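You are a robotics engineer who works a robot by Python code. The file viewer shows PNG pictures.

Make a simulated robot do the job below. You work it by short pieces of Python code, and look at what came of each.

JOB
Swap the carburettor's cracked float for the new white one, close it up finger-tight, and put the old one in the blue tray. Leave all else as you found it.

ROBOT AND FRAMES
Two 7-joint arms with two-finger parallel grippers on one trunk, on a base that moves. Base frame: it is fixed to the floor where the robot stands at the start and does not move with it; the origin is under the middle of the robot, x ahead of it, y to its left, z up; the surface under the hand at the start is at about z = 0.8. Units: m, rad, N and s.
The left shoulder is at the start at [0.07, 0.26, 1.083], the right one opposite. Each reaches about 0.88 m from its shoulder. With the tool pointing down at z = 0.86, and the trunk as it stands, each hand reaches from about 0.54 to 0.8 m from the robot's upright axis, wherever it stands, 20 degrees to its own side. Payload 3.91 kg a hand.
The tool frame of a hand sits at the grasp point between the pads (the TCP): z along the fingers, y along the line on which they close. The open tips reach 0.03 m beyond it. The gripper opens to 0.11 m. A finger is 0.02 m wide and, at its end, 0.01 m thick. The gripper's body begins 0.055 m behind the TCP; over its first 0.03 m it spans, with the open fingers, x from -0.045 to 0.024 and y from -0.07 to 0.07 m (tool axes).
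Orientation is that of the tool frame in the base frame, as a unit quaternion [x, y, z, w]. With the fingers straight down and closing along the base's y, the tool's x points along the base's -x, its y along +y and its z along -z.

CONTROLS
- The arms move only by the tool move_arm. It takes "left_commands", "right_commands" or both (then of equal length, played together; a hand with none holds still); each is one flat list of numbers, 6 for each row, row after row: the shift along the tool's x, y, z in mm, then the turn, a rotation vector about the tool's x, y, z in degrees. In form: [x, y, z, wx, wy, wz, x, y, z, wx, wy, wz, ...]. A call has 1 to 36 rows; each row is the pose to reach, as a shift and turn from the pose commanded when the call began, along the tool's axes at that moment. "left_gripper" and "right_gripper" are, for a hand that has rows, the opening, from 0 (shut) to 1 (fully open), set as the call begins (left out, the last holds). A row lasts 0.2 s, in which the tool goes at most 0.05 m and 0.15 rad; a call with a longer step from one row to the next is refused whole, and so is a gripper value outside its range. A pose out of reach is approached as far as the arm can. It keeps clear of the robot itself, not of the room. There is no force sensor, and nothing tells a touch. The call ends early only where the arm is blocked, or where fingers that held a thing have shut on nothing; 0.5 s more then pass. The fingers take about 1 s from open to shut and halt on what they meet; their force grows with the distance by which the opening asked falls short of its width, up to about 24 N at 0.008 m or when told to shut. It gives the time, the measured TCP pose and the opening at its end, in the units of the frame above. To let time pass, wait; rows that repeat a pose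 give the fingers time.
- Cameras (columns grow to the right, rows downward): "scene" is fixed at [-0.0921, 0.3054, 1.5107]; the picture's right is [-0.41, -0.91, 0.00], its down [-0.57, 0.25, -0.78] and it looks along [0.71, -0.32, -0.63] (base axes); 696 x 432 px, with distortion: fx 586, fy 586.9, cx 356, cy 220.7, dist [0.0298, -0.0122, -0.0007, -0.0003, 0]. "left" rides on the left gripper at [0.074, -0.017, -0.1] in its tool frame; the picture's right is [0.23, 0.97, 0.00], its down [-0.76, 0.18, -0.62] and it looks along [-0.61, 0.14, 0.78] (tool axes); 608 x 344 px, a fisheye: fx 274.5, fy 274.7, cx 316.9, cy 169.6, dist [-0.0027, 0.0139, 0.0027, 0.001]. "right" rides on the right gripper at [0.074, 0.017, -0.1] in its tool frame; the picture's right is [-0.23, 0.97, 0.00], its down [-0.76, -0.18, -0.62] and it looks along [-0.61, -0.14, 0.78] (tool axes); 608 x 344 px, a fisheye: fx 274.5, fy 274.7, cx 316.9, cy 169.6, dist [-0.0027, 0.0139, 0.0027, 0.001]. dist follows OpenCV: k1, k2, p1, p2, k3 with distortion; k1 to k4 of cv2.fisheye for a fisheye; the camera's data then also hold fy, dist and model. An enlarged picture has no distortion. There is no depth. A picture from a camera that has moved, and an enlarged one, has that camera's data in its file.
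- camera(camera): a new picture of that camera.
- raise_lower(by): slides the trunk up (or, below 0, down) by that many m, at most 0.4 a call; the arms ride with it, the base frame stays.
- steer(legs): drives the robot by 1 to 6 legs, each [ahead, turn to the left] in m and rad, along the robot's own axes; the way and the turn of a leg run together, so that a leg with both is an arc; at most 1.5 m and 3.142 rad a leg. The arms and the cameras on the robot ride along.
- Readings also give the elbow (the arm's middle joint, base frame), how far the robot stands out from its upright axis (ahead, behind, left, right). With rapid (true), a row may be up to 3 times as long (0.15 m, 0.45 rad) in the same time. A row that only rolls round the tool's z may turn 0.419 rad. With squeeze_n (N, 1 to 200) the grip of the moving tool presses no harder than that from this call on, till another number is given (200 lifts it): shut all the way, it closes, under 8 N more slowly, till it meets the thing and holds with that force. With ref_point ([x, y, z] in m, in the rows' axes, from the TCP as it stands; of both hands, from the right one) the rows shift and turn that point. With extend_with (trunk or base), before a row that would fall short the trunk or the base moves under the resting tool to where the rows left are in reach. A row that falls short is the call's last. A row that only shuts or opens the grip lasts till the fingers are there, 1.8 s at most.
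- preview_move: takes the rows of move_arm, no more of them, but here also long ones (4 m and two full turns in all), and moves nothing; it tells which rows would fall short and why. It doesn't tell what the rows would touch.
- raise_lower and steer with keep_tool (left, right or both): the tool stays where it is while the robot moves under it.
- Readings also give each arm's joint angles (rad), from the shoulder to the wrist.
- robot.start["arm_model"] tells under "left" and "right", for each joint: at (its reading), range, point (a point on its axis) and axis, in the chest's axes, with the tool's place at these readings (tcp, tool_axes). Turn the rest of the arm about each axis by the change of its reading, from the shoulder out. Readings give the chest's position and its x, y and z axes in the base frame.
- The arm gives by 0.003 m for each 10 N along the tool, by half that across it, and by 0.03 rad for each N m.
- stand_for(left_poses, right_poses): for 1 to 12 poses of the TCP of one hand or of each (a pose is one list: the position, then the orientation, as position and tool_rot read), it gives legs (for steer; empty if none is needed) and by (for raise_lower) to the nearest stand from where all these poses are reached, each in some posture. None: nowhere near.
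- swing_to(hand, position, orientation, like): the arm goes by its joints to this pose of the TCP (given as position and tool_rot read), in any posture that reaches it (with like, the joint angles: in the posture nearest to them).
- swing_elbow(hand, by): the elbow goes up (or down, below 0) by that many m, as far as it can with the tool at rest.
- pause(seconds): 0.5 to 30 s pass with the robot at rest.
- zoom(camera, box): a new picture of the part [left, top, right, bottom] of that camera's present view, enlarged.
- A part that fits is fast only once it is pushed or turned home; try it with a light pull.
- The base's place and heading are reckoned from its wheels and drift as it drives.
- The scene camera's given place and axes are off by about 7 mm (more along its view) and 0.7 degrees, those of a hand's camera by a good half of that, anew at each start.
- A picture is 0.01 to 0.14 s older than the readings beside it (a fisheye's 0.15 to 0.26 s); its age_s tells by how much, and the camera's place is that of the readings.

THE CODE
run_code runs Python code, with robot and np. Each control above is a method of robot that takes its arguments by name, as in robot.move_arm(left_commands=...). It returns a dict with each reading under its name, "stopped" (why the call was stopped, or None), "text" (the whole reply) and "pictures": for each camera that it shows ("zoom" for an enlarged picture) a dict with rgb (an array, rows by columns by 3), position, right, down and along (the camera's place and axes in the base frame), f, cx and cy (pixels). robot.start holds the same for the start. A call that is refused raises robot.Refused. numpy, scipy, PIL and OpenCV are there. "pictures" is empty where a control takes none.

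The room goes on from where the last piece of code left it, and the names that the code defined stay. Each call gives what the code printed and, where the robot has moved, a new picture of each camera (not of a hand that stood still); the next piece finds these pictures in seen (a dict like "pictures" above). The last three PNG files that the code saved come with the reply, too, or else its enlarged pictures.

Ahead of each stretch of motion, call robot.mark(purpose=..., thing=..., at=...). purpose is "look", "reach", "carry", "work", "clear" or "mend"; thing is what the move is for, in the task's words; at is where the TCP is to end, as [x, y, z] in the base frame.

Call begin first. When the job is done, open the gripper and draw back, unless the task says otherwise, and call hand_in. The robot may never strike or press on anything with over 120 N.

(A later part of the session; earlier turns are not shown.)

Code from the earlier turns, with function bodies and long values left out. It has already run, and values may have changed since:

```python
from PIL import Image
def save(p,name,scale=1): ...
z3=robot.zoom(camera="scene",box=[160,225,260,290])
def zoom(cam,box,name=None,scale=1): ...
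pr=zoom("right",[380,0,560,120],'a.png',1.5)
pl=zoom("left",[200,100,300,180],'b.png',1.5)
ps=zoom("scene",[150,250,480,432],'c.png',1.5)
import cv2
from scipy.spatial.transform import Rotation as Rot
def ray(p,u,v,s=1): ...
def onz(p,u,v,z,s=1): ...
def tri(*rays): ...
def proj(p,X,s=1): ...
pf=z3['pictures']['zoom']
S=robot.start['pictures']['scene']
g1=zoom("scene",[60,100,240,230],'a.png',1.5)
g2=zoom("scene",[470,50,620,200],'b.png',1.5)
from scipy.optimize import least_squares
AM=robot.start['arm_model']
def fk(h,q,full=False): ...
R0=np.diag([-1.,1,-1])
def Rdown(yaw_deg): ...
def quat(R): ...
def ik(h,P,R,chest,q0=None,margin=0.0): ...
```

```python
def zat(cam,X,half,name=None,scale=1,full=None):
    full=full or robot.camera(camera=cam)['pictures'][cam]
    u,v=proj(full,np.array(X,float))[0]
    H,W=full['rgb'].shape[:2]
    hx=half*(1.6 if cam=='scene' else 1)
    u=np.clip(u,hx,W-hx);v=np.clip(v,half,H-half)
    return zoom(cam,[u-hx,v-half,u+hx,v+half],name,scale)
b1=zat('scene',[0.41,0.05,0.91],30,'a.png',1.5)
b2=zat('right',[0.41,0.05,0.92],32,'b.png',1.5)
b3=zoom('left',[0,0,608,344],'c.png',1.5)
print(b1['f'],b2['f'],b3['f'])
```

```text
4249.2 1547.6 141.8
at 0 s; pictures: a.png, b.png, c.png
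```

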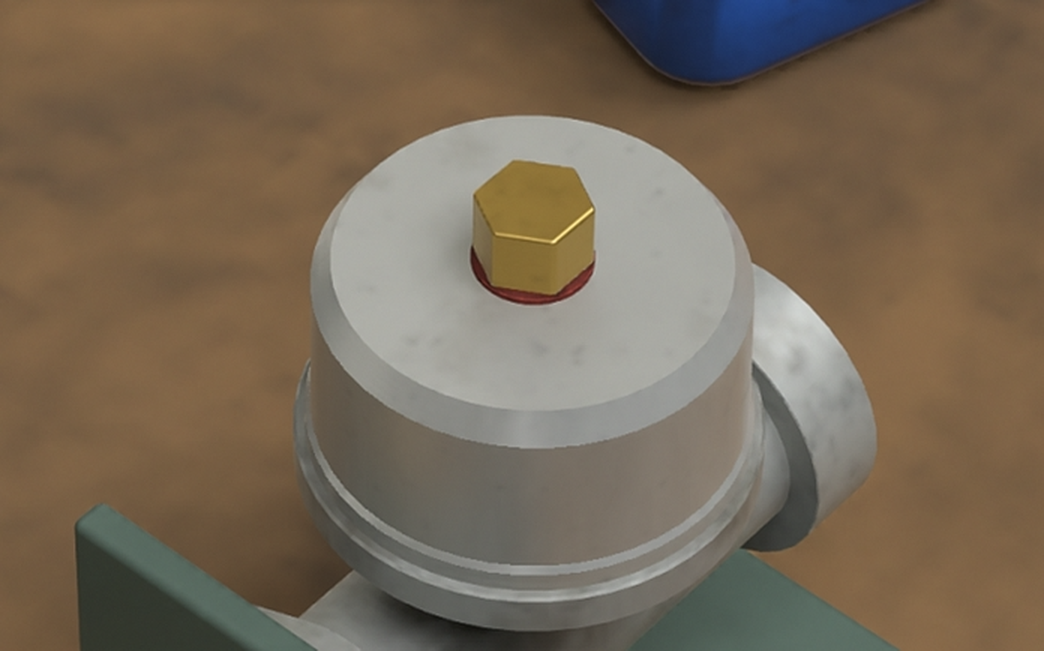

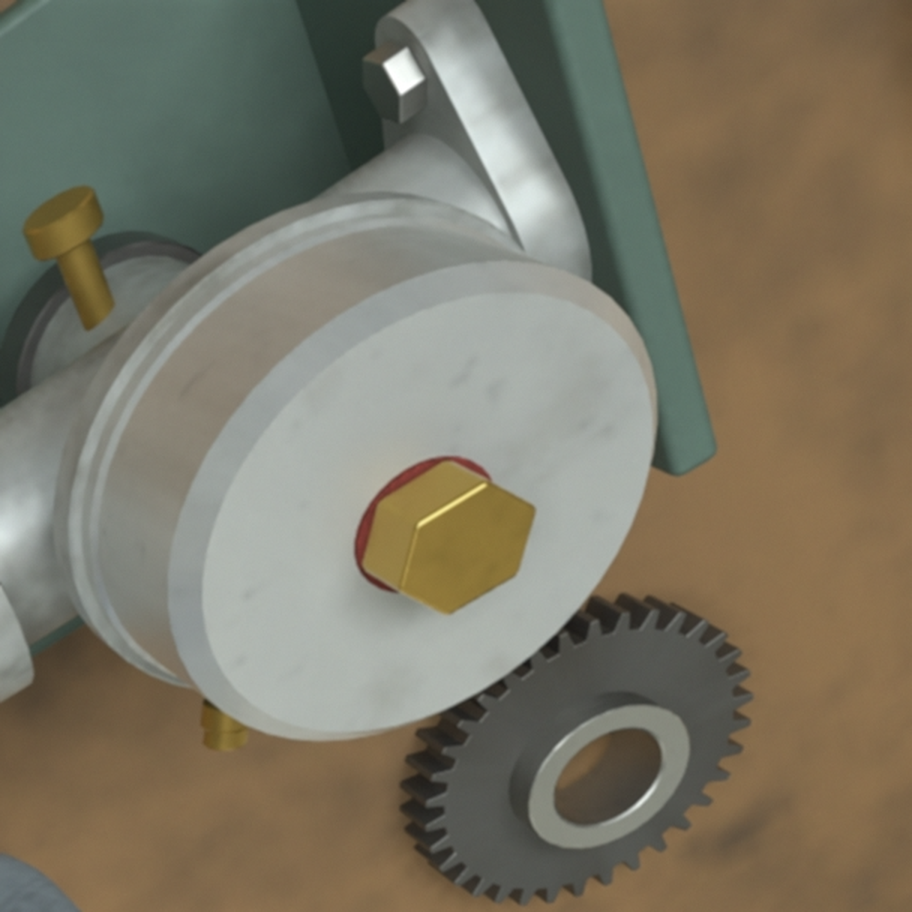

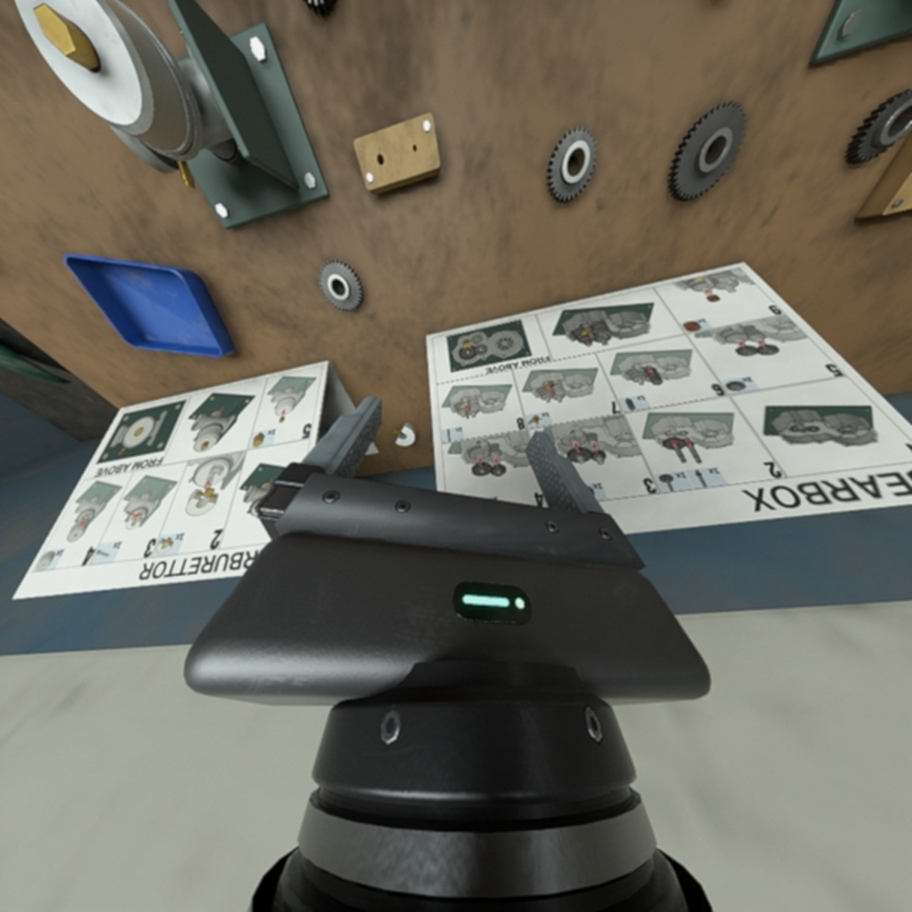

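```python
import time
hs=[(514,160),(574,167),(594,207),(553,243),(493,236),(473,195)]
hr=[(487,484),(535,511),(518,573),(451,614),(401,589),(417,526)]
for p,h in ((b1,hs),(b2,hr)):
    P=np.array([onz(p,*u,0.933,1.5) for u in h]);c=P.mean(0);d=P-c
    print(c,np.linalg.norm(d,axis=1)*1000,np.degrees(np.arctan2(d[:,1],d[:,0]))%60)
sift=cv2.SIFT_create(contrastThreshold=0.008)
SUR=[]
def pose_of(r,h): return np.array(r[h+'_position']),Rot.from_quat(r[h+'_tool_rot']).as_matrix()
def survey(cam,tag=''):
    r=robot.camera(camera=cam)
    if cam=='scene': boxes=[[x,y,x+160,y+100] for x in (150,290,430) for y in (40,130,230,330)]+[[60,180,220,280],[60,260,220,360]]
    else: boxes=[[x,y,x+130,y+130] for x in (20,130,240,350,458) for y in (0,110)]
    D=[];V=[];T=[]
    for b in boxes:
        p=zoom(cam,b);T.append(p)
        g=cv2.cvtColor(p['rgb'],cv2.COLOR_RGB2GRAY);g=cv2.GaussianBlur(g,(0,0),0.8)
        k,d=sift.detectAndCompute(g,None)
        if d is None: continue
        uv=np.array([x.pt for x in k])
        v=np.c_[(uv[:,0]-p['cx'])/p['f'],(uv[:,1]-p['cy'])/p['f'],np.ones(len(uv))];v/=np.linalg.norm(v,axis=1)[:,None]
        D.append(d);V.append(v)
    p=r['pictures'][cam]
    s=dict(cam=cam,tag=tag,o=np.array(p['position']),R=np.stack([p['right'],p['down'],p['along']],1),V=np.vstack(V),D=np.vstack(D),tiles=T,full=p,read=r)
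    SUR.append(s);return s
t=time.time()
for c in ('scene','left','right'):
    s=survey(c,'start');print(c,len(s['V']),time.time()-t)
print(s['read']['text'])
print(s['read'].keys())
SL=SUR[1]['full']
print('carb sheet top left',tri(ray(S,218,116),ray(b3,262,585,1.5)))
print('carb sheet top right',tri(ray(S,388,39),ray(b3,12,598,1.5)))
print('carb sheet bot left',tri(ray(S,296,279),ray(b3,328,361,1.5)))
print('carb sheet bot right',tri(ray(S,439,176),ray(b3,120,408,1.5)))
print('gear sheet bot right',tri(ray(S,219,338),ray(b3,426,334,1.5)))
print('bolt',tri(ray(b2,468,549,1.5),ray(b3,58,34,1.5)))
print('block hole',tri(ray(pr,548,389,1.5),ray(b3,381,159,1.5)))
```

```text
[0.4093 0.0493 0.933 ] [7.5478 7.9789 7.6212 7.5502 7.977  7.6461] [53.4171 54.5417 58.4411 53.1089 55.0545 58.0117]
[0.4126 0.0521 0.933 ] [7.6526 7.7106 7.7791 7.6869 7.8531 7.8803] [53.418  52.778  56.5056 54.8122 52.7675 56.0572]
scene 18858 17.184409379959106
left 11055 45.658321380615234
right 7369 72.30484914779663
taken
dict_keys(['stopped', 'text', 'taken', 'pictures'])
carb sheet top left (array([0.7076, 0.1782, 1.0867]), [3.57, 3.57])
carb sheet top right (array([ 0.9401, -0.2228,  1.0543]), [1.17, 1.17])
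carb sheet bot left (array([0.621 , 0.1069, 0.7888]), [4.89, 4.89])
carb sheet bot right (array([ 0.7982, -0.2868,  0.7888]), [1.11, 1.11])
gear sheet bot right (array([0.5418, 0.2614, 0.7966]), [4.3, 4.3])
bolt (array([0.418 , 0.0569, 0.9236]), [1.68, 1.68])
block hole (array([0.3943, 0.2031, 0.8131]), [2.58, 2.58])
at 0 s; pictures: 065_zoom.png, 066_zoom.png, 067_zoom.png
```

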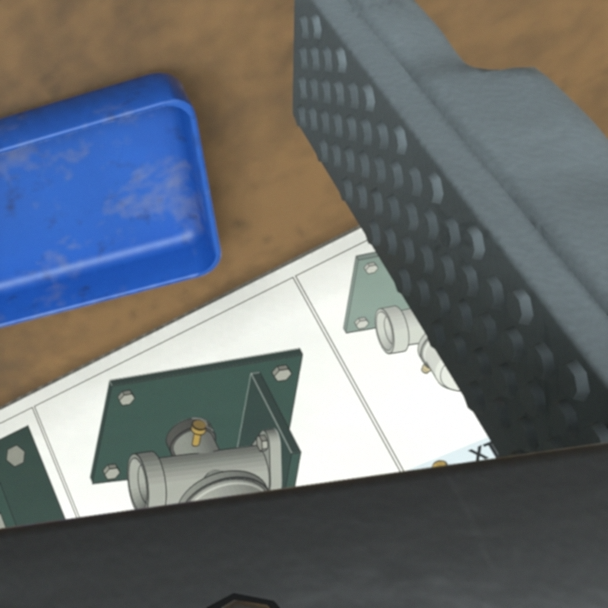

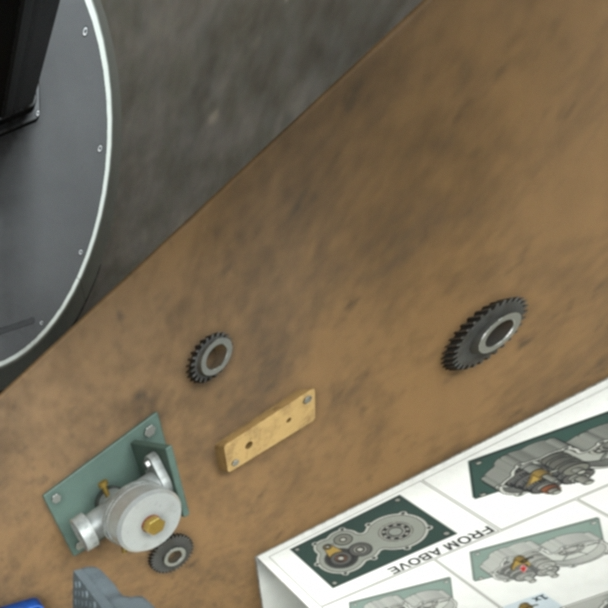

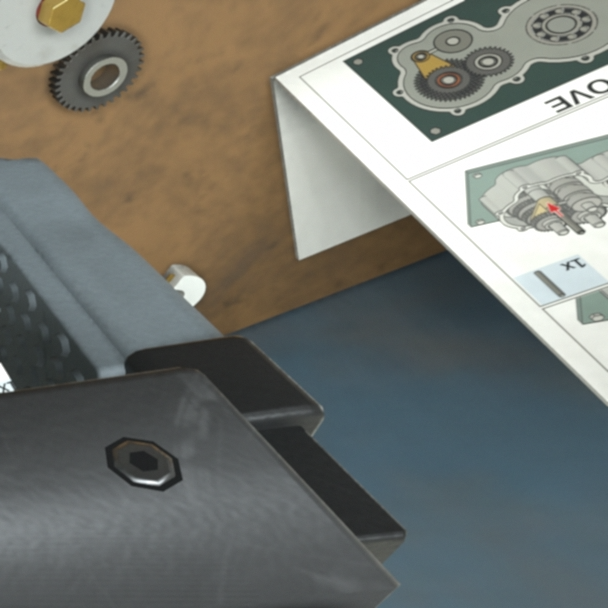

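```python
# gearbox sheet: right edge from two views
def plane_of(p,a,b,s=1):
    o,d1=ray(p,*a,s);_,d2=ray(p,*b,s);n=np.cross(d1,d2);return o,n/np.linalg.norm(n)
bf=cv2.BFMatcher()
def match(a,b,ratio=0.8,tol=0.02):
    m=bf.knnMatch(a['D'],b['D'],k=2);out=[]
    for x,y in m:
        if x.distance<ratio*y.distance or (x.distance<200 and b['V'][x.trainIdx]@b['V'][y.trainIdx]>0.999995):
            r1=(a['o'],a['R']@a['V'][x.queryIdx]);r2=(b['o'],b['R']@b['V'][x.trainIdx])
            try: X,e=tri(r1,r2)
            except: continue
            if e[0]<tol*500 and 0.75<X[2]<1.12 and (X-a['o'])@r1[1]>0.05: out.append((x.queryIdx,x.trainIdx,*X,e[0]))
    return np.array(out)
M01=match(SUR[0],SUR[1]);M02=match(SUR[0],SUR[2]);M12=match(SUR[1],SUR[2])
print(len(M01),len(M02),len(M12))
G=np.vstack([M01,M12]);G=G[(G[:,3]>0.28)&(G[:,4]>0.82)&(G[:,2]>0.4)][:,2:5]
c=np.median(G,0)
for it in range(5):
    n=np.linalg.svd(G-c,full_matrices=False)[2][2];d=np.abs((G-c)@n);G=G[d<max(0.004,np.percentile(d,85))];c=G.mean(0)
print(len(G),c,n)
def onplane(p,u,v,c,n,s=1):
    o,d=ray(p,u,v,s);return o+d*((c-o)@n)/(d@n)
for uv in [(426,334),(440,497),(640,525),(905,505),(745,262)]: print(onplane(b3,*uv,c,n,1.5))
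CMD={'left':[np.array([0.5502,0.3124,1.0639]),R0.copy()],'right':[np.array([0.3632,-0.1314,1.1298]),R0.copy()]}
YAW={'left':0.,'right':0.}
LAST=robot.start
def rows_for(h,poses):
    P0,Rc=CMD[h];out=[]
    for P,R in poses:
        out+=list(Rc.T@(np.array(P)-P0)*1000)+list(np.degrees(Rot.from_matrix(Rc.T@R).as_rotvec()))
    return [float(x) for x in out]
def Rof(yaw,tilt=(0,0,0)): return Rot.from_rotvec(np.radians(tilt)).as_matrix()@Rdown(yaw)
TILT={'left':np.zeros(3),'right':np.zeros(3)}
def path(h,wps,step=0.04,turn=0.14):
    # wps: (P,yaw[,tilt[,step]]) ; returns list of states
    P,y,t=CMD[h][0],YAW[h],TILT[h];out=[]
    for w in wps:
        P1=np.array(w[0],float);y1=w[1] if len(w)>1 and w[1] is not None else y;t1=np.array(w[2],float) if len(w)>2 and w[2] is not None else t
        st=w[3] if len(w)>3 else step
        n=int(max(1,np.ceil(np.linalg.norm(P1-P)/st-1e-6),np.ceil(np.radians(np.hypot(y1-y,np.linalg.norm(t1-t)))/turn-1e-6)))
        for k in range(1,n+1):
            a=k/n;out.append((P+(P1-P)*a,y+(y1-y)*a,t+(t1-t)*a))
        P,y,t=P1,y1,t1
    return out
def show(r,hs=('left','right')):
    print('t',r['time'],'stopped',r['stopped'],'chest',r['chest position'])
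    for h in hs:
        P,R=pose_of(r,h)
        print(h,P,'err mm',((P-CMD[h][0])*1000).round(1),'rot err deg',np.degrees(Rot.from_matrix(R@CMD[h][1].T).as_rotvec()).round(2),'w',r[h+'_gripper_width'],'q',r[h+'_joint angles'])
LOG=[]
def go(left=None,right=None,lg=None,rg=None,preview=False,**kw):
    global LAST
    st={h:list(s) for h,s in (('left',left),('right',right)) if s}
    n=max(len(s) for s in st.values());a={}
    for h,s in st.items():
        s+=[s[-1]]*(n-len(s));a[h+'_commands']=rows_for(h,[(P,Rof(y,t)) for P,y,t in s])
    if preview:
        r=robot.preview_move(**a);print(n,'rows:',r['text']);return r
    if lg is not None:a['left_gripper']=float(lg/0.11)
    if rg is not None:a['right_gripper']=float(rg/0.11)
    r=robot.move_arm(**a,**kw)
    for h,s in st.items():
        P,y,t=s[-1];CMD[h]=[np.array(P),Rof(y,t)];YAW[h]=y;TILT[h]=np.array(t)
    LAST=r;LOG.append((r,{h:[x.copy() for x in CMD[h]] for h in CMD}));show(r,st.keys())
    if r['stopped']: print(r['text'])
    return r
for s in SUR:
    s['read']=robot.start;s['cmd']={h:[x.copy() for x in CMD[h]] for h in CMD}
go(left=path('left',[([0.46,0.19,1.05],-120),([0.42,0.08,1.02],-245)]),preview=True)
Image.new('RGB',(8,8)).save('a.png')
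```

```text
1152 195 163
846 [0.5915 0.3386 0.9441] [-0.7983 -0.4649  0.3828]
[0.5479 0.2628 0.7612]
[0.6408 0.3184 1.0225]
[0.5812 0.4613 1.0718]
[0.5161 0.5818 1.0824]
[0.3819 0.6114 0.8384]
31 rows: left hand would fall short: row 23 (row 23: joint 5, 7 at its end (1 is at the shoulder); short by 0.005 m and 3.246 rad; another posture of the arm reaches the last pose; with extend_with the robot looks for a place from which the rows are in reach)
at 0 s; pictures: scene, a.png
```

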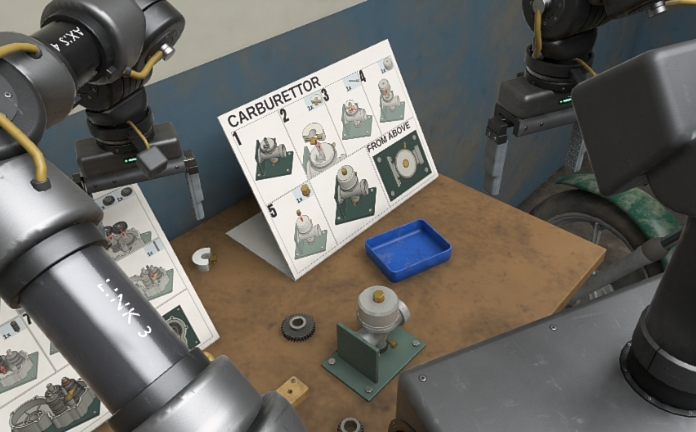

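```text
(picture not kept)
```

```python
def rows_for(h,poses):
    P0,Rc=CMD[h];out=[];prev=np.zeros(3)
    for P,R in poses:
        w=Rot.from_matrix(Rc.T@R).as_rotvec();n=np.linalg.norm(w)
        if n>1e-6: w=min([w+2*np.pi*k*w/n for k in (-1,0,1)],key=lambda x:np.linalg.norm(x-prev))
        prev=w
        out+=list(Rc.T@(np.array(P)-P0)*1000)+list(np.degrees(w))
    return [float(x) for x in out]
r=go(left=path('left',[([0.46,0.19,1.05],-120),([0.42,0.08,1.02],-245)]),preview=True)
def surv(cam,tag):
    s=survey(cam,tag);s['read']=LAST;s['cmd']={h:[x.copy() for x in CMD[h]] for h in CMD};return s
if 'short' not in r['text']:
    robot.mark(purpose='reach',thing='bowl bolt of the carburettor',at=[0.415,0.054,0.948])
    go(left=path('left',[([0.47,0.19,1.05],-120)]),lg=0.08)
    s=surv('left','L1');save(s['full'],'a.png',1.5)
```

```text
31 rows: every row is in reach
t 3.5 stopped None chest [-0.0004, 0.0014, 1.0832]
left [0.4698 0.1892 1.0502] err mm [-0.2 -0.8  0.2] rot err deg [ 0.11 -0.2  -0.25] w 0.0803 q [2.477, 0.389, -2.147, 1.925, -1.119, 0.709, 0.929]
at 4 s; pictures: scene, left, a.png
```

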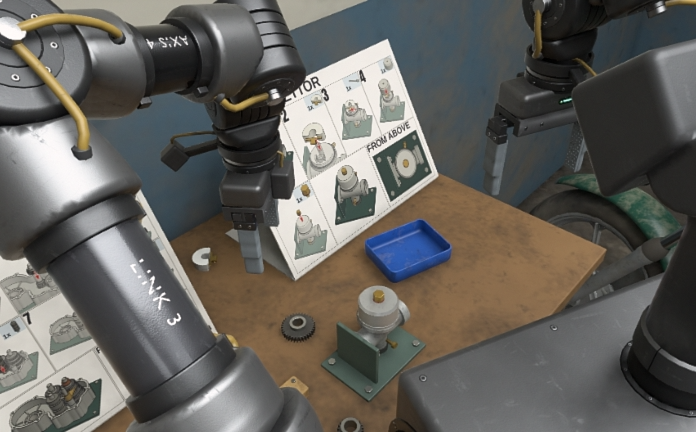

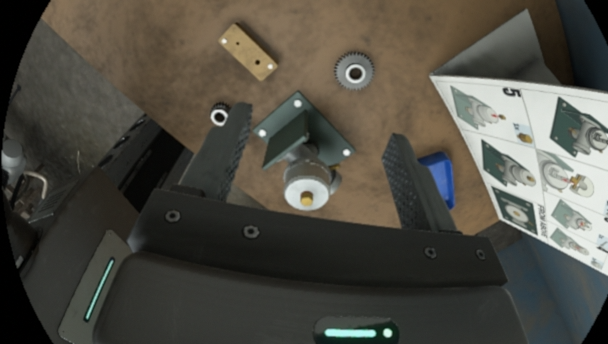

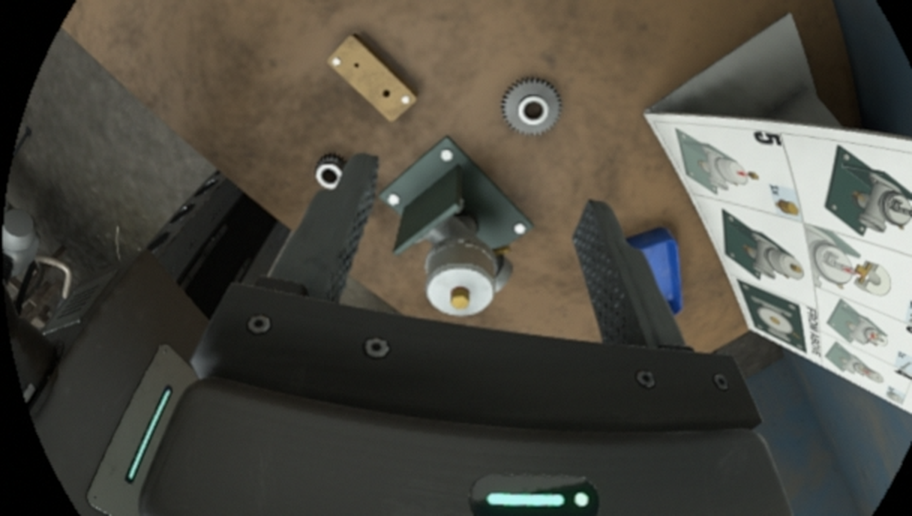

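```python
ZB={}
ZB['L1']=zat('left',[0.415,0.054,0.92],35)
robot.mark(purpose='reach',thing='bowl bolt of the carburettor',at=[0.415,0.054,0.948])
go(left=path('left',[([0.425,0.09,1.015],-245)]),lg=0.055)
s=surv('left','L2')
ZB['L2']=zat('left',[0.415,0.054,0.92],55,'a.png',1.5)
go(left=path('left',[([0.415,0.054,0.985],-365)]),preview=True)
```

```text
t 7.1 stopped None chest [-0.0001, 0.0012, 1.0825]
left [0.4253 0.0902 1.0145] err mm [ 0.3  0.2 -0.5] rot err deg [0.16 0.04 0.  ] w 0.0551 q [2.499, 0.168, -2.152, 2.039, -0.808, 0.654, -0.852]
15 rows: every row is in reach
at 7 s; pictures: scene, left, a.png
```

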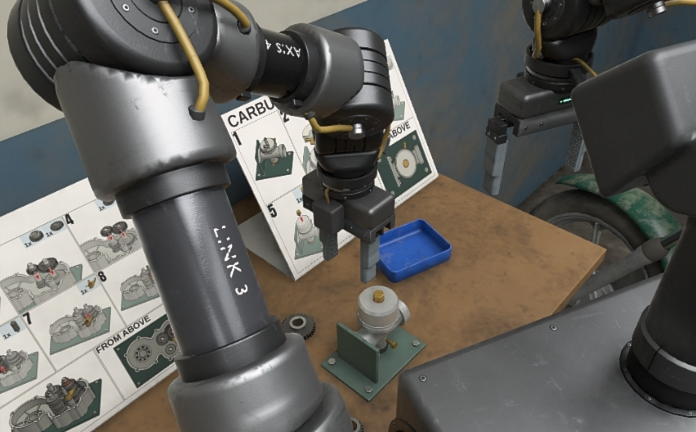

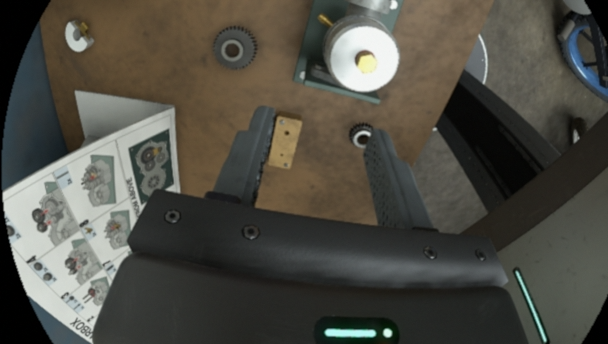

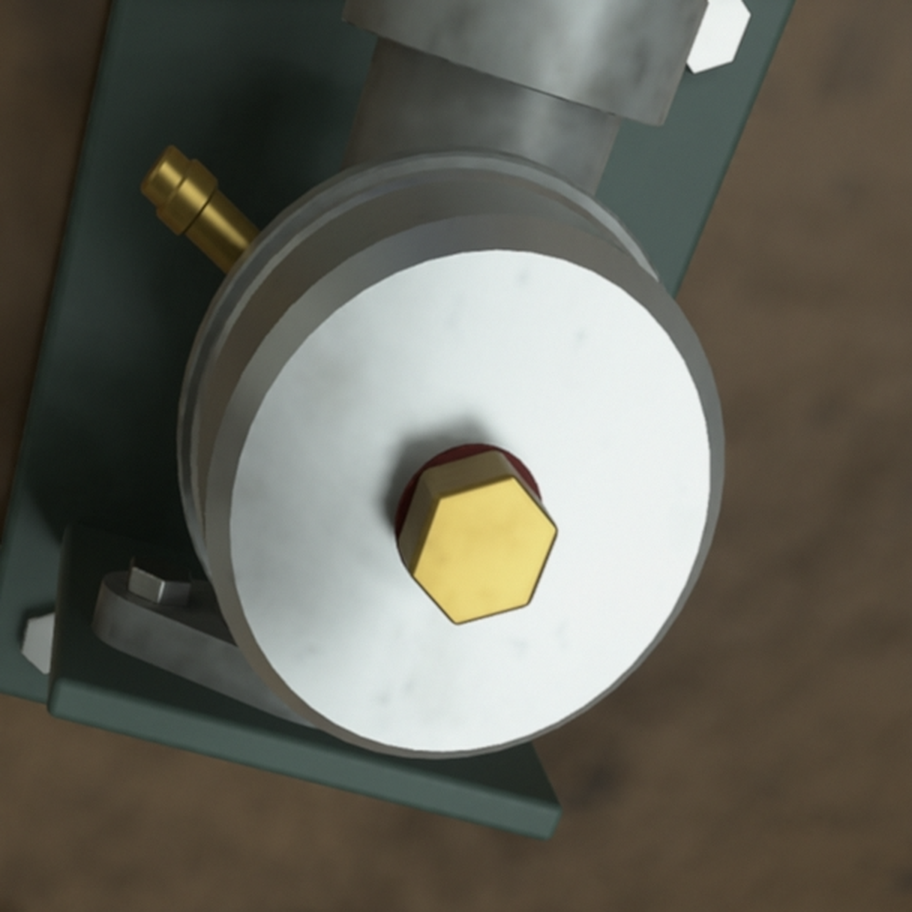

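```python
print(tri(ray(b3,58,34,1.5),ray(ZB['L2'],484,550,1.5),ray(SUR[3]['full'],460,300,1.5)))
robot.mark(purpose='reach',thing='bowl bolt of the carburettor',at=[0.415,0.054,0.948])
go(left=path('left',[([0.415,0.054,0.982],-365)]),lg=0.03)
s=surv('left','L3')
ZB['L3']=zat('left',[0.415,0.054,0.925],60,'a.png',1.5)
save(ZB['L1'],'b.png',1.5)
zs=zat('scene',[0.41,0.05,0.94],30,'c.png',1.5)
```

```text
(array([0.4143, 0.0517, 0.924 ]), [5.71, 5.48, 2.05])
t 10.5 stopped None chest [0.0011, -0.0001, 1.0827]
left [0.4159 0.0535 0.9817] err mm [ 0.9 -0.5 -0.3] rot err deg [ 0.23  0.1  -0.27] w 0.0302 q [2.491, 0.037, -2.213, 2.044, -0.653, 0.59, -2.827]
at 11 s; pictures: scene, left, a.png, b.png, c.png
```

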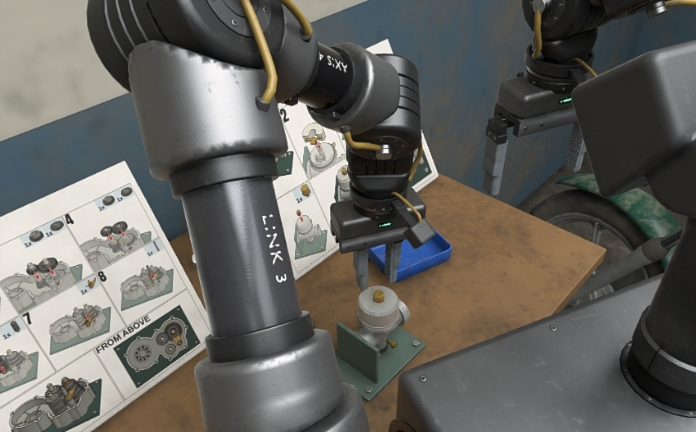

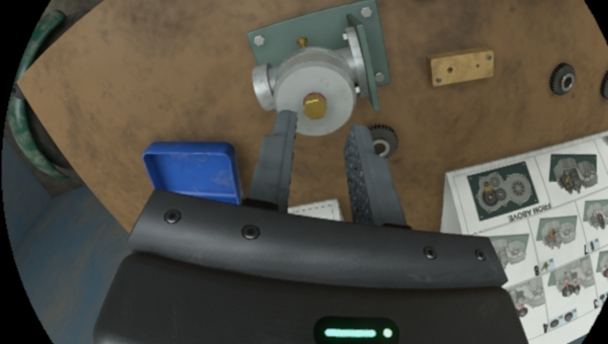

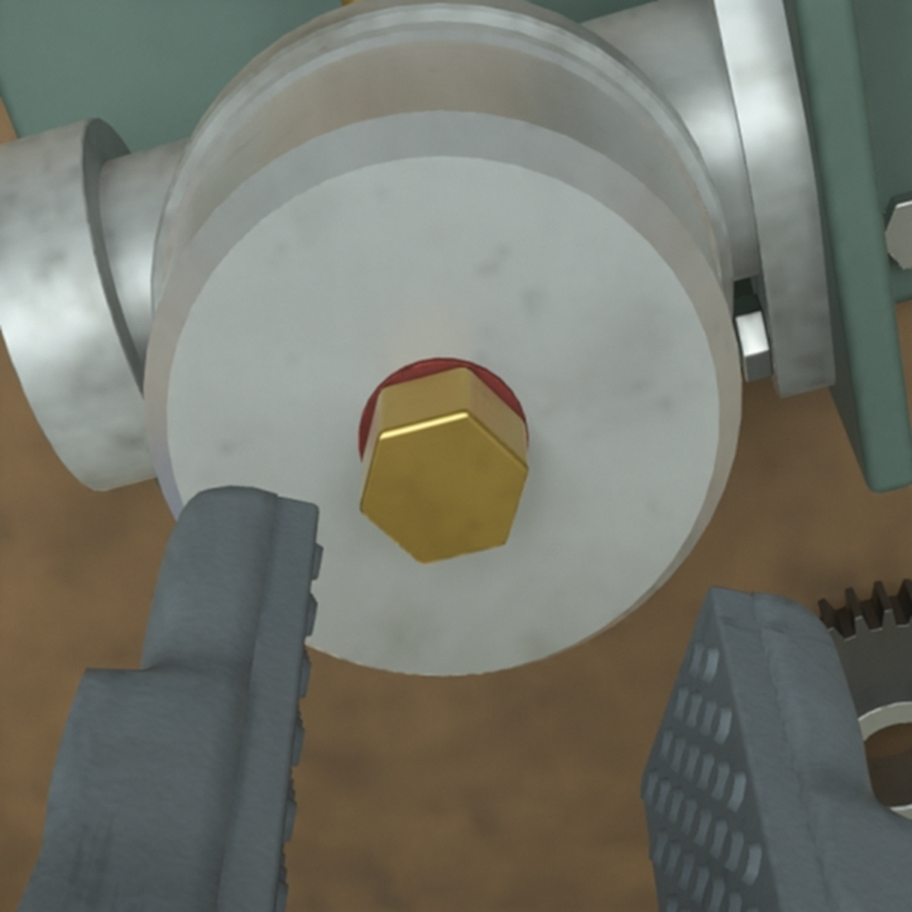

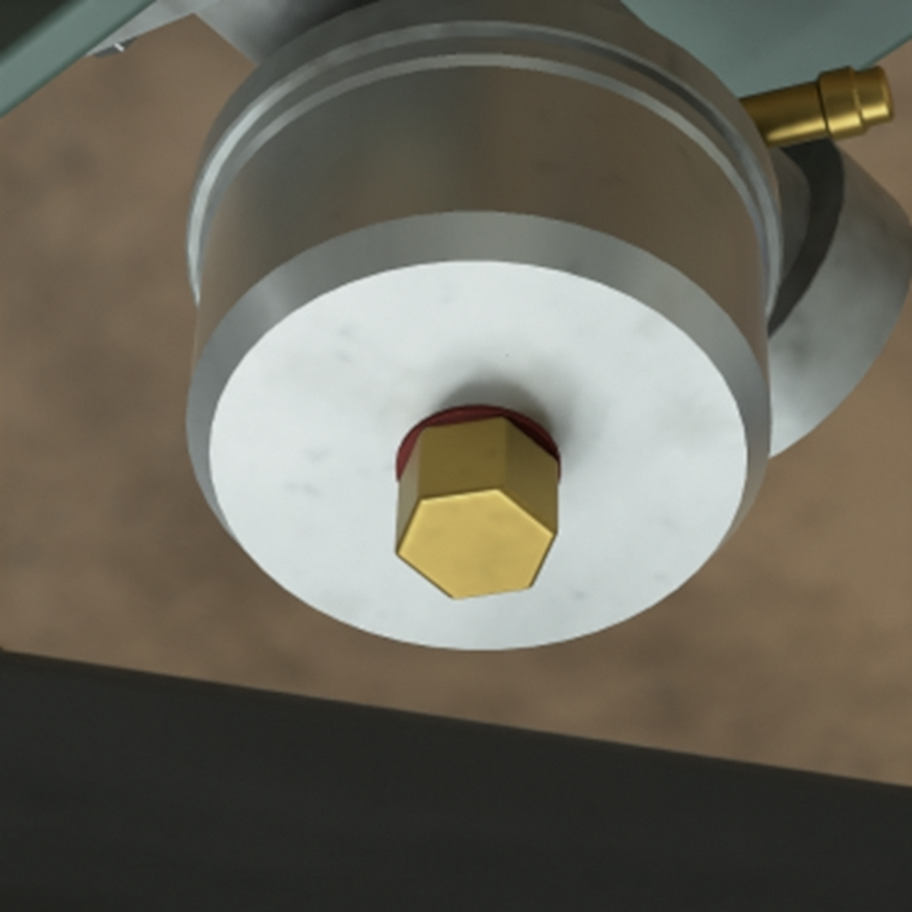

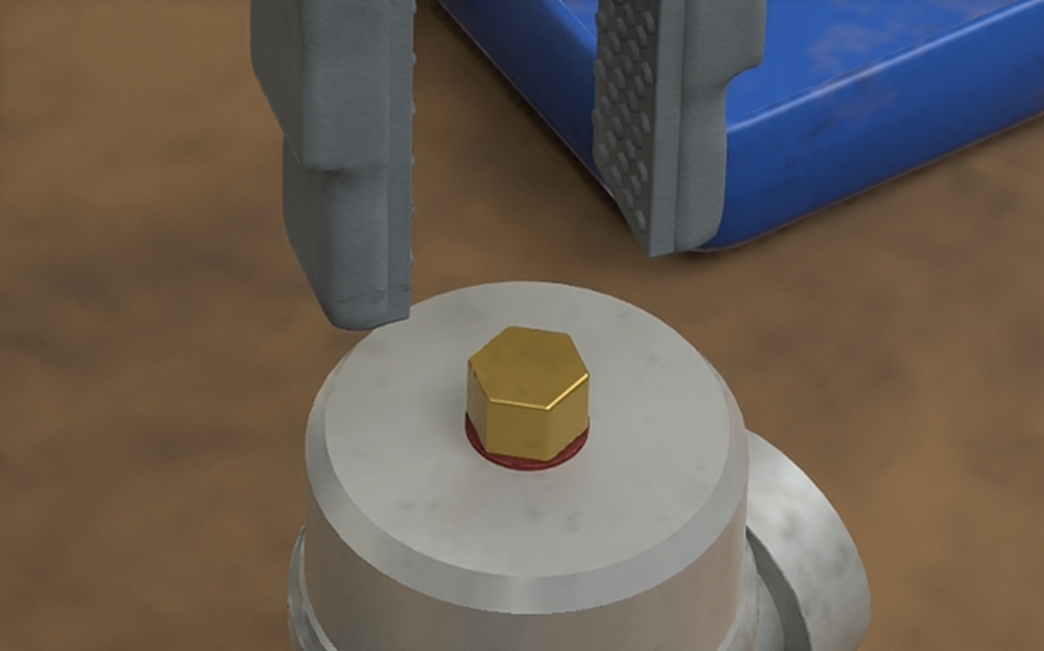

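```python
from scipy.sparse import lil_matrix
def orth(R): U,_,V=np.linalg.svd(R);return U@V
MOUNT={}
for i,h in ((1,'left'),(2,'right')):
    P,R=pose_of(SUR[i]['read'],h);print(h,R.T@(SUR[i]['o']-P),'\n',R.T@SUR[i]['R'])
for s in SUR[3:]:
    P,R=pose_of(s['read'],'left');print(R.T@(s['o']-P),(R.T@s['R']).ravel())
Ls=[s for s in SUR if s['cam']=='left']
mo=np.mean([pose_of(s['read'],'left')[1].T@(s['o']-pose_of(s['read'],'left')[0]) for s in Ls],0)
mR=orth(np.mean([pose_of(s['read'],'left')[1].T@s['R'] for s in Ls],0))
MOUNT['left']=(mo,mR);Fy=np.diag([1.,-1,1]);MOUNT['right']=(Fy@mo,Fy@mR@np.diag([-1.,1,1]))
print(MOUNT)
MATCH={}
def allmatch():
    for i in range(len(SUR)):
        for j in range(i+1,len(SUR)):
            if (i,j) not in MATCH:
                if SUR[i]['cam']=='scene' and SUR[j]['cam']=='scene': MATCH[i,j]=np.zeros((0,6));continue
                m=match(SUR[i],SUR[j],tol=0.024).reshape(-1,6)
                if SUR[i]['cam']==SUR[j]['cam'] and len(m):
                    m=m[[SUR[i]['V'][int(a)]@SUR[j]['V'][int(b)]<0.9995 for a,b in m[:,:2]]]
                MATCH[i,j]=m;print(i,j,len(m),end='; ')
allmatch()
Image.new('RGB',(8,8)).save('a.png')
```

```text
left [ 0.0741 -0.0155 -0.1002] 
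 [[ 0.2232 -0.7628 -0.6068]
 [ 0.9748  0.1723  0.1418]
 [-0.0034 -0.6231  0.782 ]]
right [ 0.0742  0.0169 -0.1004] 
 [[-0.2296 -0.7615 -0.606 ]
 [ 0.9732 -0.1782 -0.145 ]
 [ 0.0024 -0.6232  0.7821]]
[ 0.0724 -0.017  -0.1004] [ 0.2288 -0.7614 -0.6066  0.9735  0.1792  0.1423  0.0003 -0.6231  0.7822]
[ 0.0738 -0.016  -0.0994] [ 0.2266 -0.7616 -0.6071  0.974   0.1774  0.1409  0.0004 -0.6233  0.7819]
[ 0.0753 -0.0171 -0.1001] [ 0.2262 -0.7621 -0.6066  0.974   0.1767  0.1411 -0.0004 -0.6229  0.7824]
{'left': (array([ 0.0739, -0.0164, -0.1   ]), array([[ 0.2262, -0.762 , -0.6068],
       [ 0.9741,  0.1764,  0.1415],
       [-0.0008, -0.6231,  0.7821]])), 'right': (array([ 0.0739,  0.0164, -0.1   ]), array([[-0.2262, -0.762 , -0.6068],
       [ 0.9741, -0.1764, -0.1415],
       [ 0.0008, -0.6231,  0.7821]]))}
0 1 1166; 0 2 196; 0 3 217; 0 4 189; 0 5 237; 1 2 167; 1 3 382; 1 4 309; 1 5 616; 2 3 122; 2 4 85; 2 5 317; 3 4 205; 3 5 47; 4 5 163;
at 11 s; pictures: a.png
```

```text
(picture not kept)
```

```python
for s in SUR[1:]:
    P,R=s['cmd'][s['cam']];print(s['cam'],R.T@(s['o']-P),(R.T@s['R']).ravel())
def cdir(p,u,v,s=1):
    o,d=ray(p,u,v,s);return np.stack([p['right'],p['down'],p['along']],1).T@d
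# hand-picked hex vertices
HX={3:(ZB['L1'],[(421,499),(500,489),(555,536),(531,587),(453,599),(397,552)]),4:(ZB['L2'],[(441,497),(513,475),(558,529),(529,605),(457,625),(411,572)]),5:(ZB['L3'],[(379,434),(467,411),(528,465),(507,544),(423,564),(360,511)]),0:(b1,hs),2:(b2,hr)}
BOLT=[(i,np.mean([cdir(p,*u,1.5) for u in us],0)) for i,(p,us) in HX.items()]
CAMS=['scene','left','right']
def campose(x,i):
    s=SUR[i];k=CAMS.index(s['cam']);d=x[6*k:6*k+6];R=orth(s['R'])
    e=x[21+6*i:27+6*i]
    return s['o']+R@d[:3]+e[:3],Rot.from_rotvec(e[3:]).as_matrix()@R@Rot.from_rotvec(d[3:]).as_matrix()
def fs(V,k):
    V=V*np.array([1,1,1+k]);return V/np.linalg.norm(V,axis=-1,keepdims=True)
def bundle(x0=None,sp=0.0003,sr=0.0007,sf=0.001,nmax=150):
    N=21+6*len(SUR);x=np.zeros(N)
    if x0 is not None:x[:len(x0)]=x0
    rs=np.random.RandomState(0)
    PR={k:m[rs.permutation(len(m))[:nmax]] for k,m in MATCH.items() if len(m)>12}
    sig=np.r_[[.007]*3,[.012]*3,[.004]*3,[.007]*3,[.004]*3,[.007]*3,[sf]*3,([sp]*3+[sr]*3)*len(SUR)]
    def epi(x):
        C=[campose(x,i) for i in range(len(SUR))];out=[]
        for (i,j),m in PR.items():
            a=fs(SUR[i]['V'][m[:,0].astype(int)],x[18+CAMS.index(SUR[i]['cam'])])@C[i][1].T;b=fs(SUR[j]['V'][m[:,1].astype(int)],x[18+CAMS.index(SUR[j]['cam'])])@C[j][1].T
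            t=C[j][0]-C[i][0];t/=np.linalg.norm(t)
            e=np.cross(a,b)@t/np.sqrt((np.cross(t,a)**2).sum(1)+(np.cross(t,b)**2).sum(1));out.append(e)
        return out
    for c in (0.01,0.004,0.0015,0.0007):
        def f(x):
            e=np.concatenate(epi(x));e=np.sign(e)*c*np.sqrt(np.log1p((e/c)**2))/max(c,0.0007)
            return np.r_[e,x/sig]
        s=least_squares(f,x,x_scale=sig);x=s.x
    cov=np.linalg.inv(s.jac.T@s.jac);sd=np.sqrt(np.diag(cov))
    for k,cn in enumerate(CAMS): print(cn,(x[6*k:6*k+3]*1000).round(2),np.degrees(x[6*k+3:6*k+6]).round(3),'sd',(sd[6*k:6*k+3]*1000).round(2),np.degrees(sd[6*k+3:6*k+6]).round(3),'f',x[18+k].round(4))
    for i in range(len(SUR)): print(SUR[i]['tag'],(x[21+6*i:24+6*i]*1000).round(2),np.degrees(x[24+6*i:27+6*i]).round(3))
    print({k:round(float(np.median(np.abs(e)))*1000,2) for k,e in zip(PR,epi(x))})
    return x
XB=bundle()
def fix(p,cam):
    k=CAMS.index(cam);d=XB[6*k:6*k+6];R=orth(np.stack([p['right'],p['down'],p['along']],1))
    q=dict(p);q['position']=p['position']+R@d[:3];R=R@Rot.from_rotvec(d[3:]).as_matrix()
    q['right'],q['down'],q['along']=R.T;return q
print(tri(*[(campose(XB,i)[0],campose(XB,i)[1]@d/np.linalg.norm(d)) for i,d in BOLT]))
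Image.new('RGB',(8,8)).save('a.png')
```

```text
left [ 0.0732 -0.0157 -0.0994] [ 0.2251 -0.7625 -0.6065  0.9744  0.1751  0.1414 -0.0015 -0.6228  0.7823]
right [ 0.0746  0.0169 -0.1009] [-0.2277 -0.7619 -0.6063  0.9737 -0.1779 -0.1422  0.0005 -0.6228  0.7824]
left [ 0.0713 -0.0167 -0.1008] [ 0.2244 -0.7643 -0.6045  0.9745  0.1745  0.1412 -0.0024 -0.6208  0.784 ]
left [ 0.074  -0.0163 -0.0987] [ 0.2267 -0.7598 -0.6093  0.974   0.1778  0.1405  0.0016 -0.6253  0.7803]
left [ 0.0743 -0.0175 -0.0999] [ 0.2215 -0.7642 -0.6056  0.9751  0.1707  0.1413 -0.0047 -0.6219  0.7832]
scene [ 3.15 -1.09 -9.21] [-0.155 -0.348  0.269] sd [1.21 2.25 2.07] [0.066 0.089 0.074] f -0.0009
left [-4.53 -0.83 -6.51] [ 0.073  0.642 -0.43 ] sd [0.21 1.65 2.07] [0.026 0.056 0.07 ] f -0.0013
right [-1.12 -3.36  6.26] [-0.04  -0.037 -0.237] sd [0.65 1.72 2.11] [0.058 0.076 0.076] f 0.0006
start [-0.01 -0.    0.01] [ 0.002 -0.     0.   ]
start [-0.09 -0.29 -0.62] [-0.021  0.07  -0.402]
start [ 0.01 -0.01 -0.04] [-0.002  0.     0.002]
L1 [0.52 0.43 0.3 ] [ 0.081  0.007 -0.069]
L2 [-0.59  0.27  0.52] [-0.022  0.062  0.084]
L3 [ 0.18 -0.41 -0.17] [-0.007 -0.131  0.394]
{(0, 1): 0.19, (0, 2): 0.25, (0, 3): 0.35, (0, 4): 0.42, (0, 5): 0.54, (1, 2): 0.59, (1, 3): 0.42, (1, 4): 0.89, (1, 5): 0.4, (2, 3): 0.31, (2, 4): 2.36, (2, 5): 0.28, (3, 4): 0.63, (3, 5): 1.82, (4, 5): 1.9}
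(array([0.413 , 0.0496, 0.9263]), [1.13, 0.65, 0.23, 0.14, 0.33])
at 11 s; pictures: a.png
```

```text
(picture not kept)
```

```python
def crop(tiles,X,half=60,sc=4,cam=None):
    best=None
    for p in tiles:
        q=fix(p,cam) if cam else p
        if (np.array(X)-q['position'])@q['along']<=0: continue
        u,v=proj(q,np.array(X,float))[0];H,W=p['rgb'].shape[:2];m=min(u,v,W-u,H-v)
        if best is None or m>best[0]:best=(m,p,u,v)
    m,p,u,v=best;u0=int(u-half);v0=int(v-half)
    im=Image.fromarray(p['rgb']).crop((u0,v0,u0+2*half,v0+2*half)).resize((int(2*half*sc),)*2,Image.BICUBIC)
    q=dict(p);q['rgb']=np.array(im);q['f']=p['f']*sc;q['cx']=(p['cx']-u0+0.5)*sc-0.5;q['cy']=(p['cy']-v0+0.5)*sc-0.5
    return q
def bright(a,g=0.6): return (255*(a/255.)**g).astype(np.uint8)
FC=[]
for i in (1,3,4,5,2):
    s=SUR[i];h=s['cam'];P,R=s['cmd'][h];w=s['read'][h+'_gripper_width']
    for sg in (-1,1): FC.append((i,sg,crop(s['tiles'],P+R@np.array([0.003,sg*w/2,0.03]),100,1.5,h)))
im=np.vstack([np.hstack([bright(c[2]['rgb']) for c in FC[k::2]]) for k in (0,1)]);Image.fromarray(im).save('a.png')
```

```text
at 11 s; pictures: a.png
```

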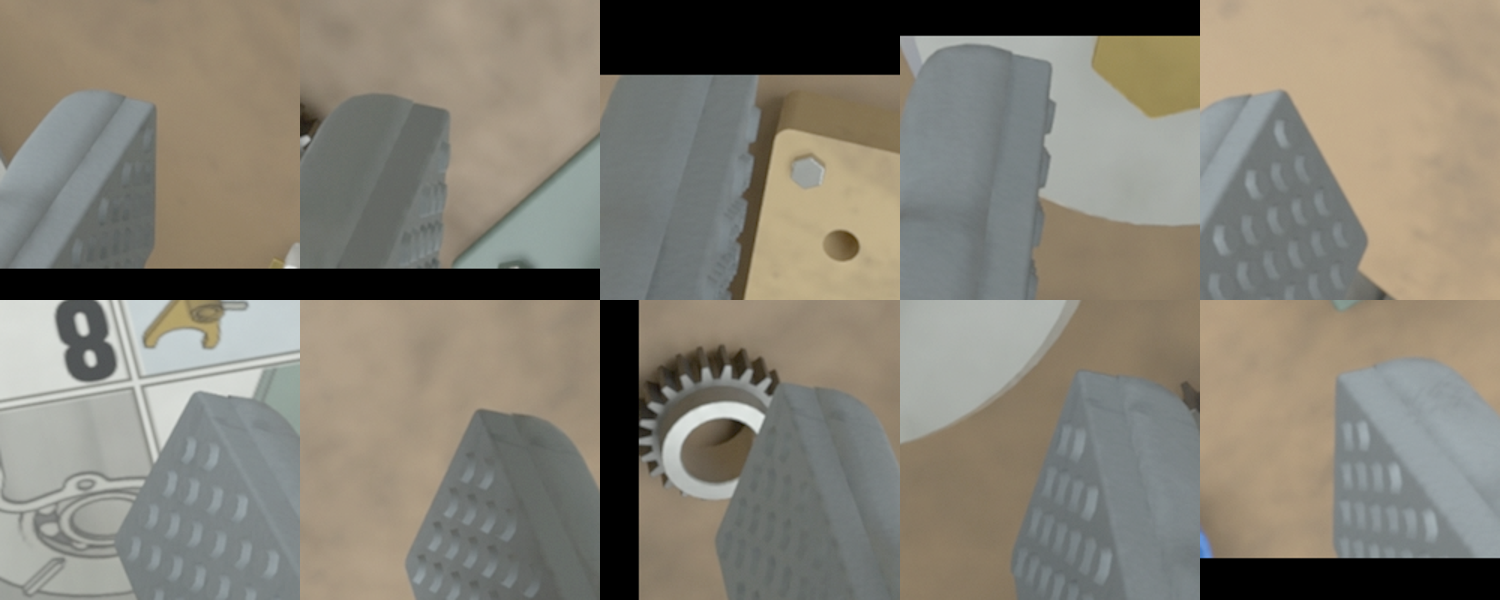

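```python
picks={(1,-1):[(1,156,104),(-1,156,245)],(3,-1):[(1,149,111)],(5,-1):[(1,152,62)],(2,-1):[(1,83,89),(-1,168,241)],(1,1):[(1,197,91),(-1,116,245)],(3,1):[(1,176,108),(-1,105,262)],(4,1):[(1,179,83),(-1,115,241)],(5,1):[(1,177,70),(-1,111,265)],(2,1):[(1,137,76),(-1,134,228)]}
WD={1:0.11,2:0.11,3:0.08,4:0.055,5:0.03}
FOBS=[]  # (survey seeing, survey of the hand, sx, y, dir in cam)
for i,sg,q in FC:
    for sx,u,v in picks.get((i,sg),[]): FOBS.append((i,i,sx,sg*WD[i]/2,cdir(q,u,v)))
FOBS+=[(0,5,1,0.015,cdir(zs,409,317,1.5)),(0,5,1,-0.015,cdir(zs,651,257,1.5)),(0,1,1,-0.055,cdir(g1,752,602,1.5)),(0,2,1,0.055,cdir(g2,322,628,1.5)),(0,2,1,-0.055,cdir(g2,647,530,1.5)),(0,2,-1,-0.055,cdir(g2,603,496,1.5))]
def nominal(h):
    az=np.radians(13.1)*(1 if h=='left' else -1);sp=0.6231;cp=np.sqrt(1-sp*sp)
    r=np.array([np.sin(az),np.cos(az),0]);a=np.array([-sp*np.cos(az),sp*np.sin(az),cp]);return np.array([0.074,-0.0172*np.sign(az),-0.1]),np.stack([r,np.cross(a,r),a],1)
MOUNT={h:nominal(h) for h in ('left','right')}
def rv(R): return Rot.from_matrix(R).as_rotvec()
def rm(w): return Rot.from_rotvec(w).as_matrix()
def tool_from_cam(p,h):
    R=orth(np.stack([p['right'],p['down'],p['along']],1))@MOUNT[h][1].T
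    return p['position']-R@MOUNT[h][0],R
def prior_tool(s):
    h=s['cam'];A=[pose_of(s['read'],h),tool_from_cam(s['full'],h),s['cmd'][h]]
    return np.mean([a[0] for a in A],0),orth(np.mean([a[1] for a in A],0))
def toolpose(x,i):
    s=SUR[i]
    if 'pt' not in s:s['pt']=prior_tool(s)
    e=x[21+6*i:27+6*i];return s['pt'][0]+e[:3],rm(e[3:])@s['pt'][1]
def mount(h,x=None):
    x=XB if x is None else x
    k=CAMS.index(h);d=x[6*k:6*k+6];o,R=MOUNT[h];return o+R@d[:3],R@rm(d[3:])
def campose(x,i):
    s=SUR[i]
    if s['cam']=='scene':
        R=orth(s['R']);return s['o']+R@x[:3],R@rm(x[3:6])
    P,R=toolpose(x,i);o,Rm=mount(s['cam'],x);return P+R@o,R@Rm
TRACKS=[BOLT]
FP=np.zeros(3)
def bundle(x0=None,sp=0.0004,sr=(0.0017,0.0017,0.004),sf=0.0005,nmax=120,cs=(0.01,0.004,0.0015,0.0007)):
    global FP
    N=21+6*len(SUR);x=np.zeros(N+3)
    if x0 is not None:x[:len(x0)]=x0;x[-3:]=FP
    rs=np.random.RandomState(0)
    PR={k:m[rs.permutation(len(m))[:nmax]] for k,m in MATCH.items() if len(m)>12}
    sig=np.r_[[.007]*3,[.012]*3,[.004]*3,[.007]*3,[.004]*3,[.007]*3,[sf]*3,([sp]*3+list(sr))*len(SUR),[0.0007]*3]
    kk=[18+CAMS.index(s['cam']) for s in SUR]
    def epi(x,C):
        out=[]
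        for (i,j),m in PR.items():
            a=fs(SUR[i]['V'][m[:,0].astype(int)],x[kk[i]])@C[i][1].T;b=fs(SUR[j]['V'][m[:,1].astype(int)],x[kk[j]])@C[j][1].T
            t=C[j][0]-C[i][0];t/=np.linalg.norm(t)
            out.append(np.cross(a,b)@t/np.sqrt((np.cross(t,a)**2).sum(1)+(np.cross(t,b)**2).sum(1)))
        return out
    def extra(x,C):
        out=[]
        for i,j,sx,y,d in FOBS:
            P,R=toolpose(x,j);X=P+R@np.array([sx*(0.01+x[-3]),y+np.sign(y)*x[-2],0.03+x[-1]])
            v=C[i][1].T@(X-C[i][0]);out.append((v/np.linalg.norm(v)-fs(d,x[kk[i]]))*np.linalg.norm(v)/0.00025)
        for T in TRACKS:
            rr=[(C[i][0],C[i][1]@fs(d,x[kk[i]])) for i,d in T];X,_=tri(*rr)
            for o,d in rr: out.append(np.cross(d,X-o)/0.0001)
        return np.array(out)
    for c in cs:
        def f(x):
            C=[campose(x,i) for i in range(len(SUR))]
            e=np.concatenate(epi(x,C));e=np.sign(e)*np.sqrt(np.log1p((e/c)**2))
            return np.r_[e,extra(x,C).ravel(),x/sig]
        s=least_squares(f,x,x_scale=sig,max_nfev=25);x=s.x
    cov=np.linalg.inv(s.jac.T@s.jac);sd=np.sqrt(np.diag(cov));C=[campose(x,i) for i in range(len(SUR))]
    for k,cn in enumerate(CAMS): print(cn,(x[6*k:6*k+3]*1000).round(2),np.degrees(x[6*k+3:6*k+6]).round(3),'sd',(sd[6*k:6*k+3]*1000).round(2),np.degrees(sd[6*k+3:6*k+6]).round(3),'f',x[18+k].round(4))
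    for i,s in enumerate(SUR):
        if s['cam']=='scene':continue
        P,R=toolpose(x,i);h=s['cam']
        print(s['tag'],h,*['| %s %s %s'%(n,((P-a[0])*1000).round(1),np.degrees(rv(R@a[1].T)).round(2)) for n,a in (('cmd',s['cmd'][h]),('read',pose_of(s['read'],h)),('cam',tool_from_cam(s['full'],h)))])
    print({k:round(float(np.median(np.abs(e)))*1000,2) for k,e in zip(PR,epi(x,C))})
    print('extra',np.linalg.norm(extra(x,C),axis=1).round(1),'finger',x[-3:]*1000);FP=x[-3:].copy()
    return x[:-3]
XB=bundle()
print(tri(*[(campose(XB,i)[0],campose(XB,i)[1]@d/np.linalg.norm(d)) for i,d in BOLT]))
Image.new('RGB',(8,8)).save('a.png')
```

```text
scene [ 0.17 -1.46 -6.75] [-0.109 -0.2    0.344] sd [0.92 0.94 1.02] [0.057 0.065 0.05 ] f -0.0001
left [-3.64 -0.37 -6.63] [-0.034  0.366  0.077] sd [0.2  0.45 0.6 ] [0.051 0.07  0.068] f -0.0005
right [ 1.45 -2.08  6.57] [-0.027 -0.275  0.169] sd [0.34 0.52 0.63] [0.108 0.115 0.085] f -0.0001
start left | cmd [ 0.8 -0.  -0.7] [-0.16  0.12 -0.38] | read [-0.1  0.3  0.1] [-0.05  0.12 -0.49] | cam [ 0.  -1.6 -0.1] [-0.25  0.08 -0.28]
start right | cmd [-1.  -0.2  0.2] [-0.13  0.04  0.26] | read [-0.6 -0.5 -0.3] [-0.24  0.04  0.15] | cam [-0.3  0.2 -0.7] [-0.11  0.01  0.33]
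L1 left | cmd [-0.5 -1.   0.7] [ 0.19 -0.19 -0.02] | read [-0.3 -0.2  0.5] [0.07 0.   0.24] | cam [0.3 1.3 0.1] [ 0.07 -0.01  0.11]
L2 left | cmd [ 0.2  0.3 -0.4] [0.2  0.16 0.52] | read [-0.1  0.1  0.1] [0.05 0.13 0.52] | cam [1.  0.4 0.7] [0.02 0.13 0.52]
L3 left | cmd [ 0.3  0.  -0.3] [ 0.16 -0.05  0.54] | read [-0.6  0.5  0. ] [-0.07 -0.16  0.82] | cam [ 0.8  0.3 -0. ] [-0.09 -0.18  0.84]
{(0, 1): 0.11, (0, 2): 0.23, (0, 3): 0.33, (0, 4): 0.24, (0, 5): 0.49, (1, 2): 0.56, (1, 3): 0.57, (1, 4): 0.88, (1, 5): 0.3, (2, 3): 0.22, (2, 4): 2.43, (2, 5): 0.29, (3, 4): 0.5, (3, 5): 0.4, (4, 5): 2.17}
extra [1.2 2.  1.1 1.1 1.1 1.2 0.9 0.7 0.1 0.1 0.5 3.3 0.5 0.9 3.  4.9 1.4 3.7
 1.  1.3 0.4 1.1 0.3 1.  1.2 0.9 1. ] finger [-0.4508  0.8048  0.016 ]
(array([0.4136, 0.0503, 0.9278]), [0.04, 0.09, 0.11, 0.09, 0.09])
at 11 s; pictures: a.png
```

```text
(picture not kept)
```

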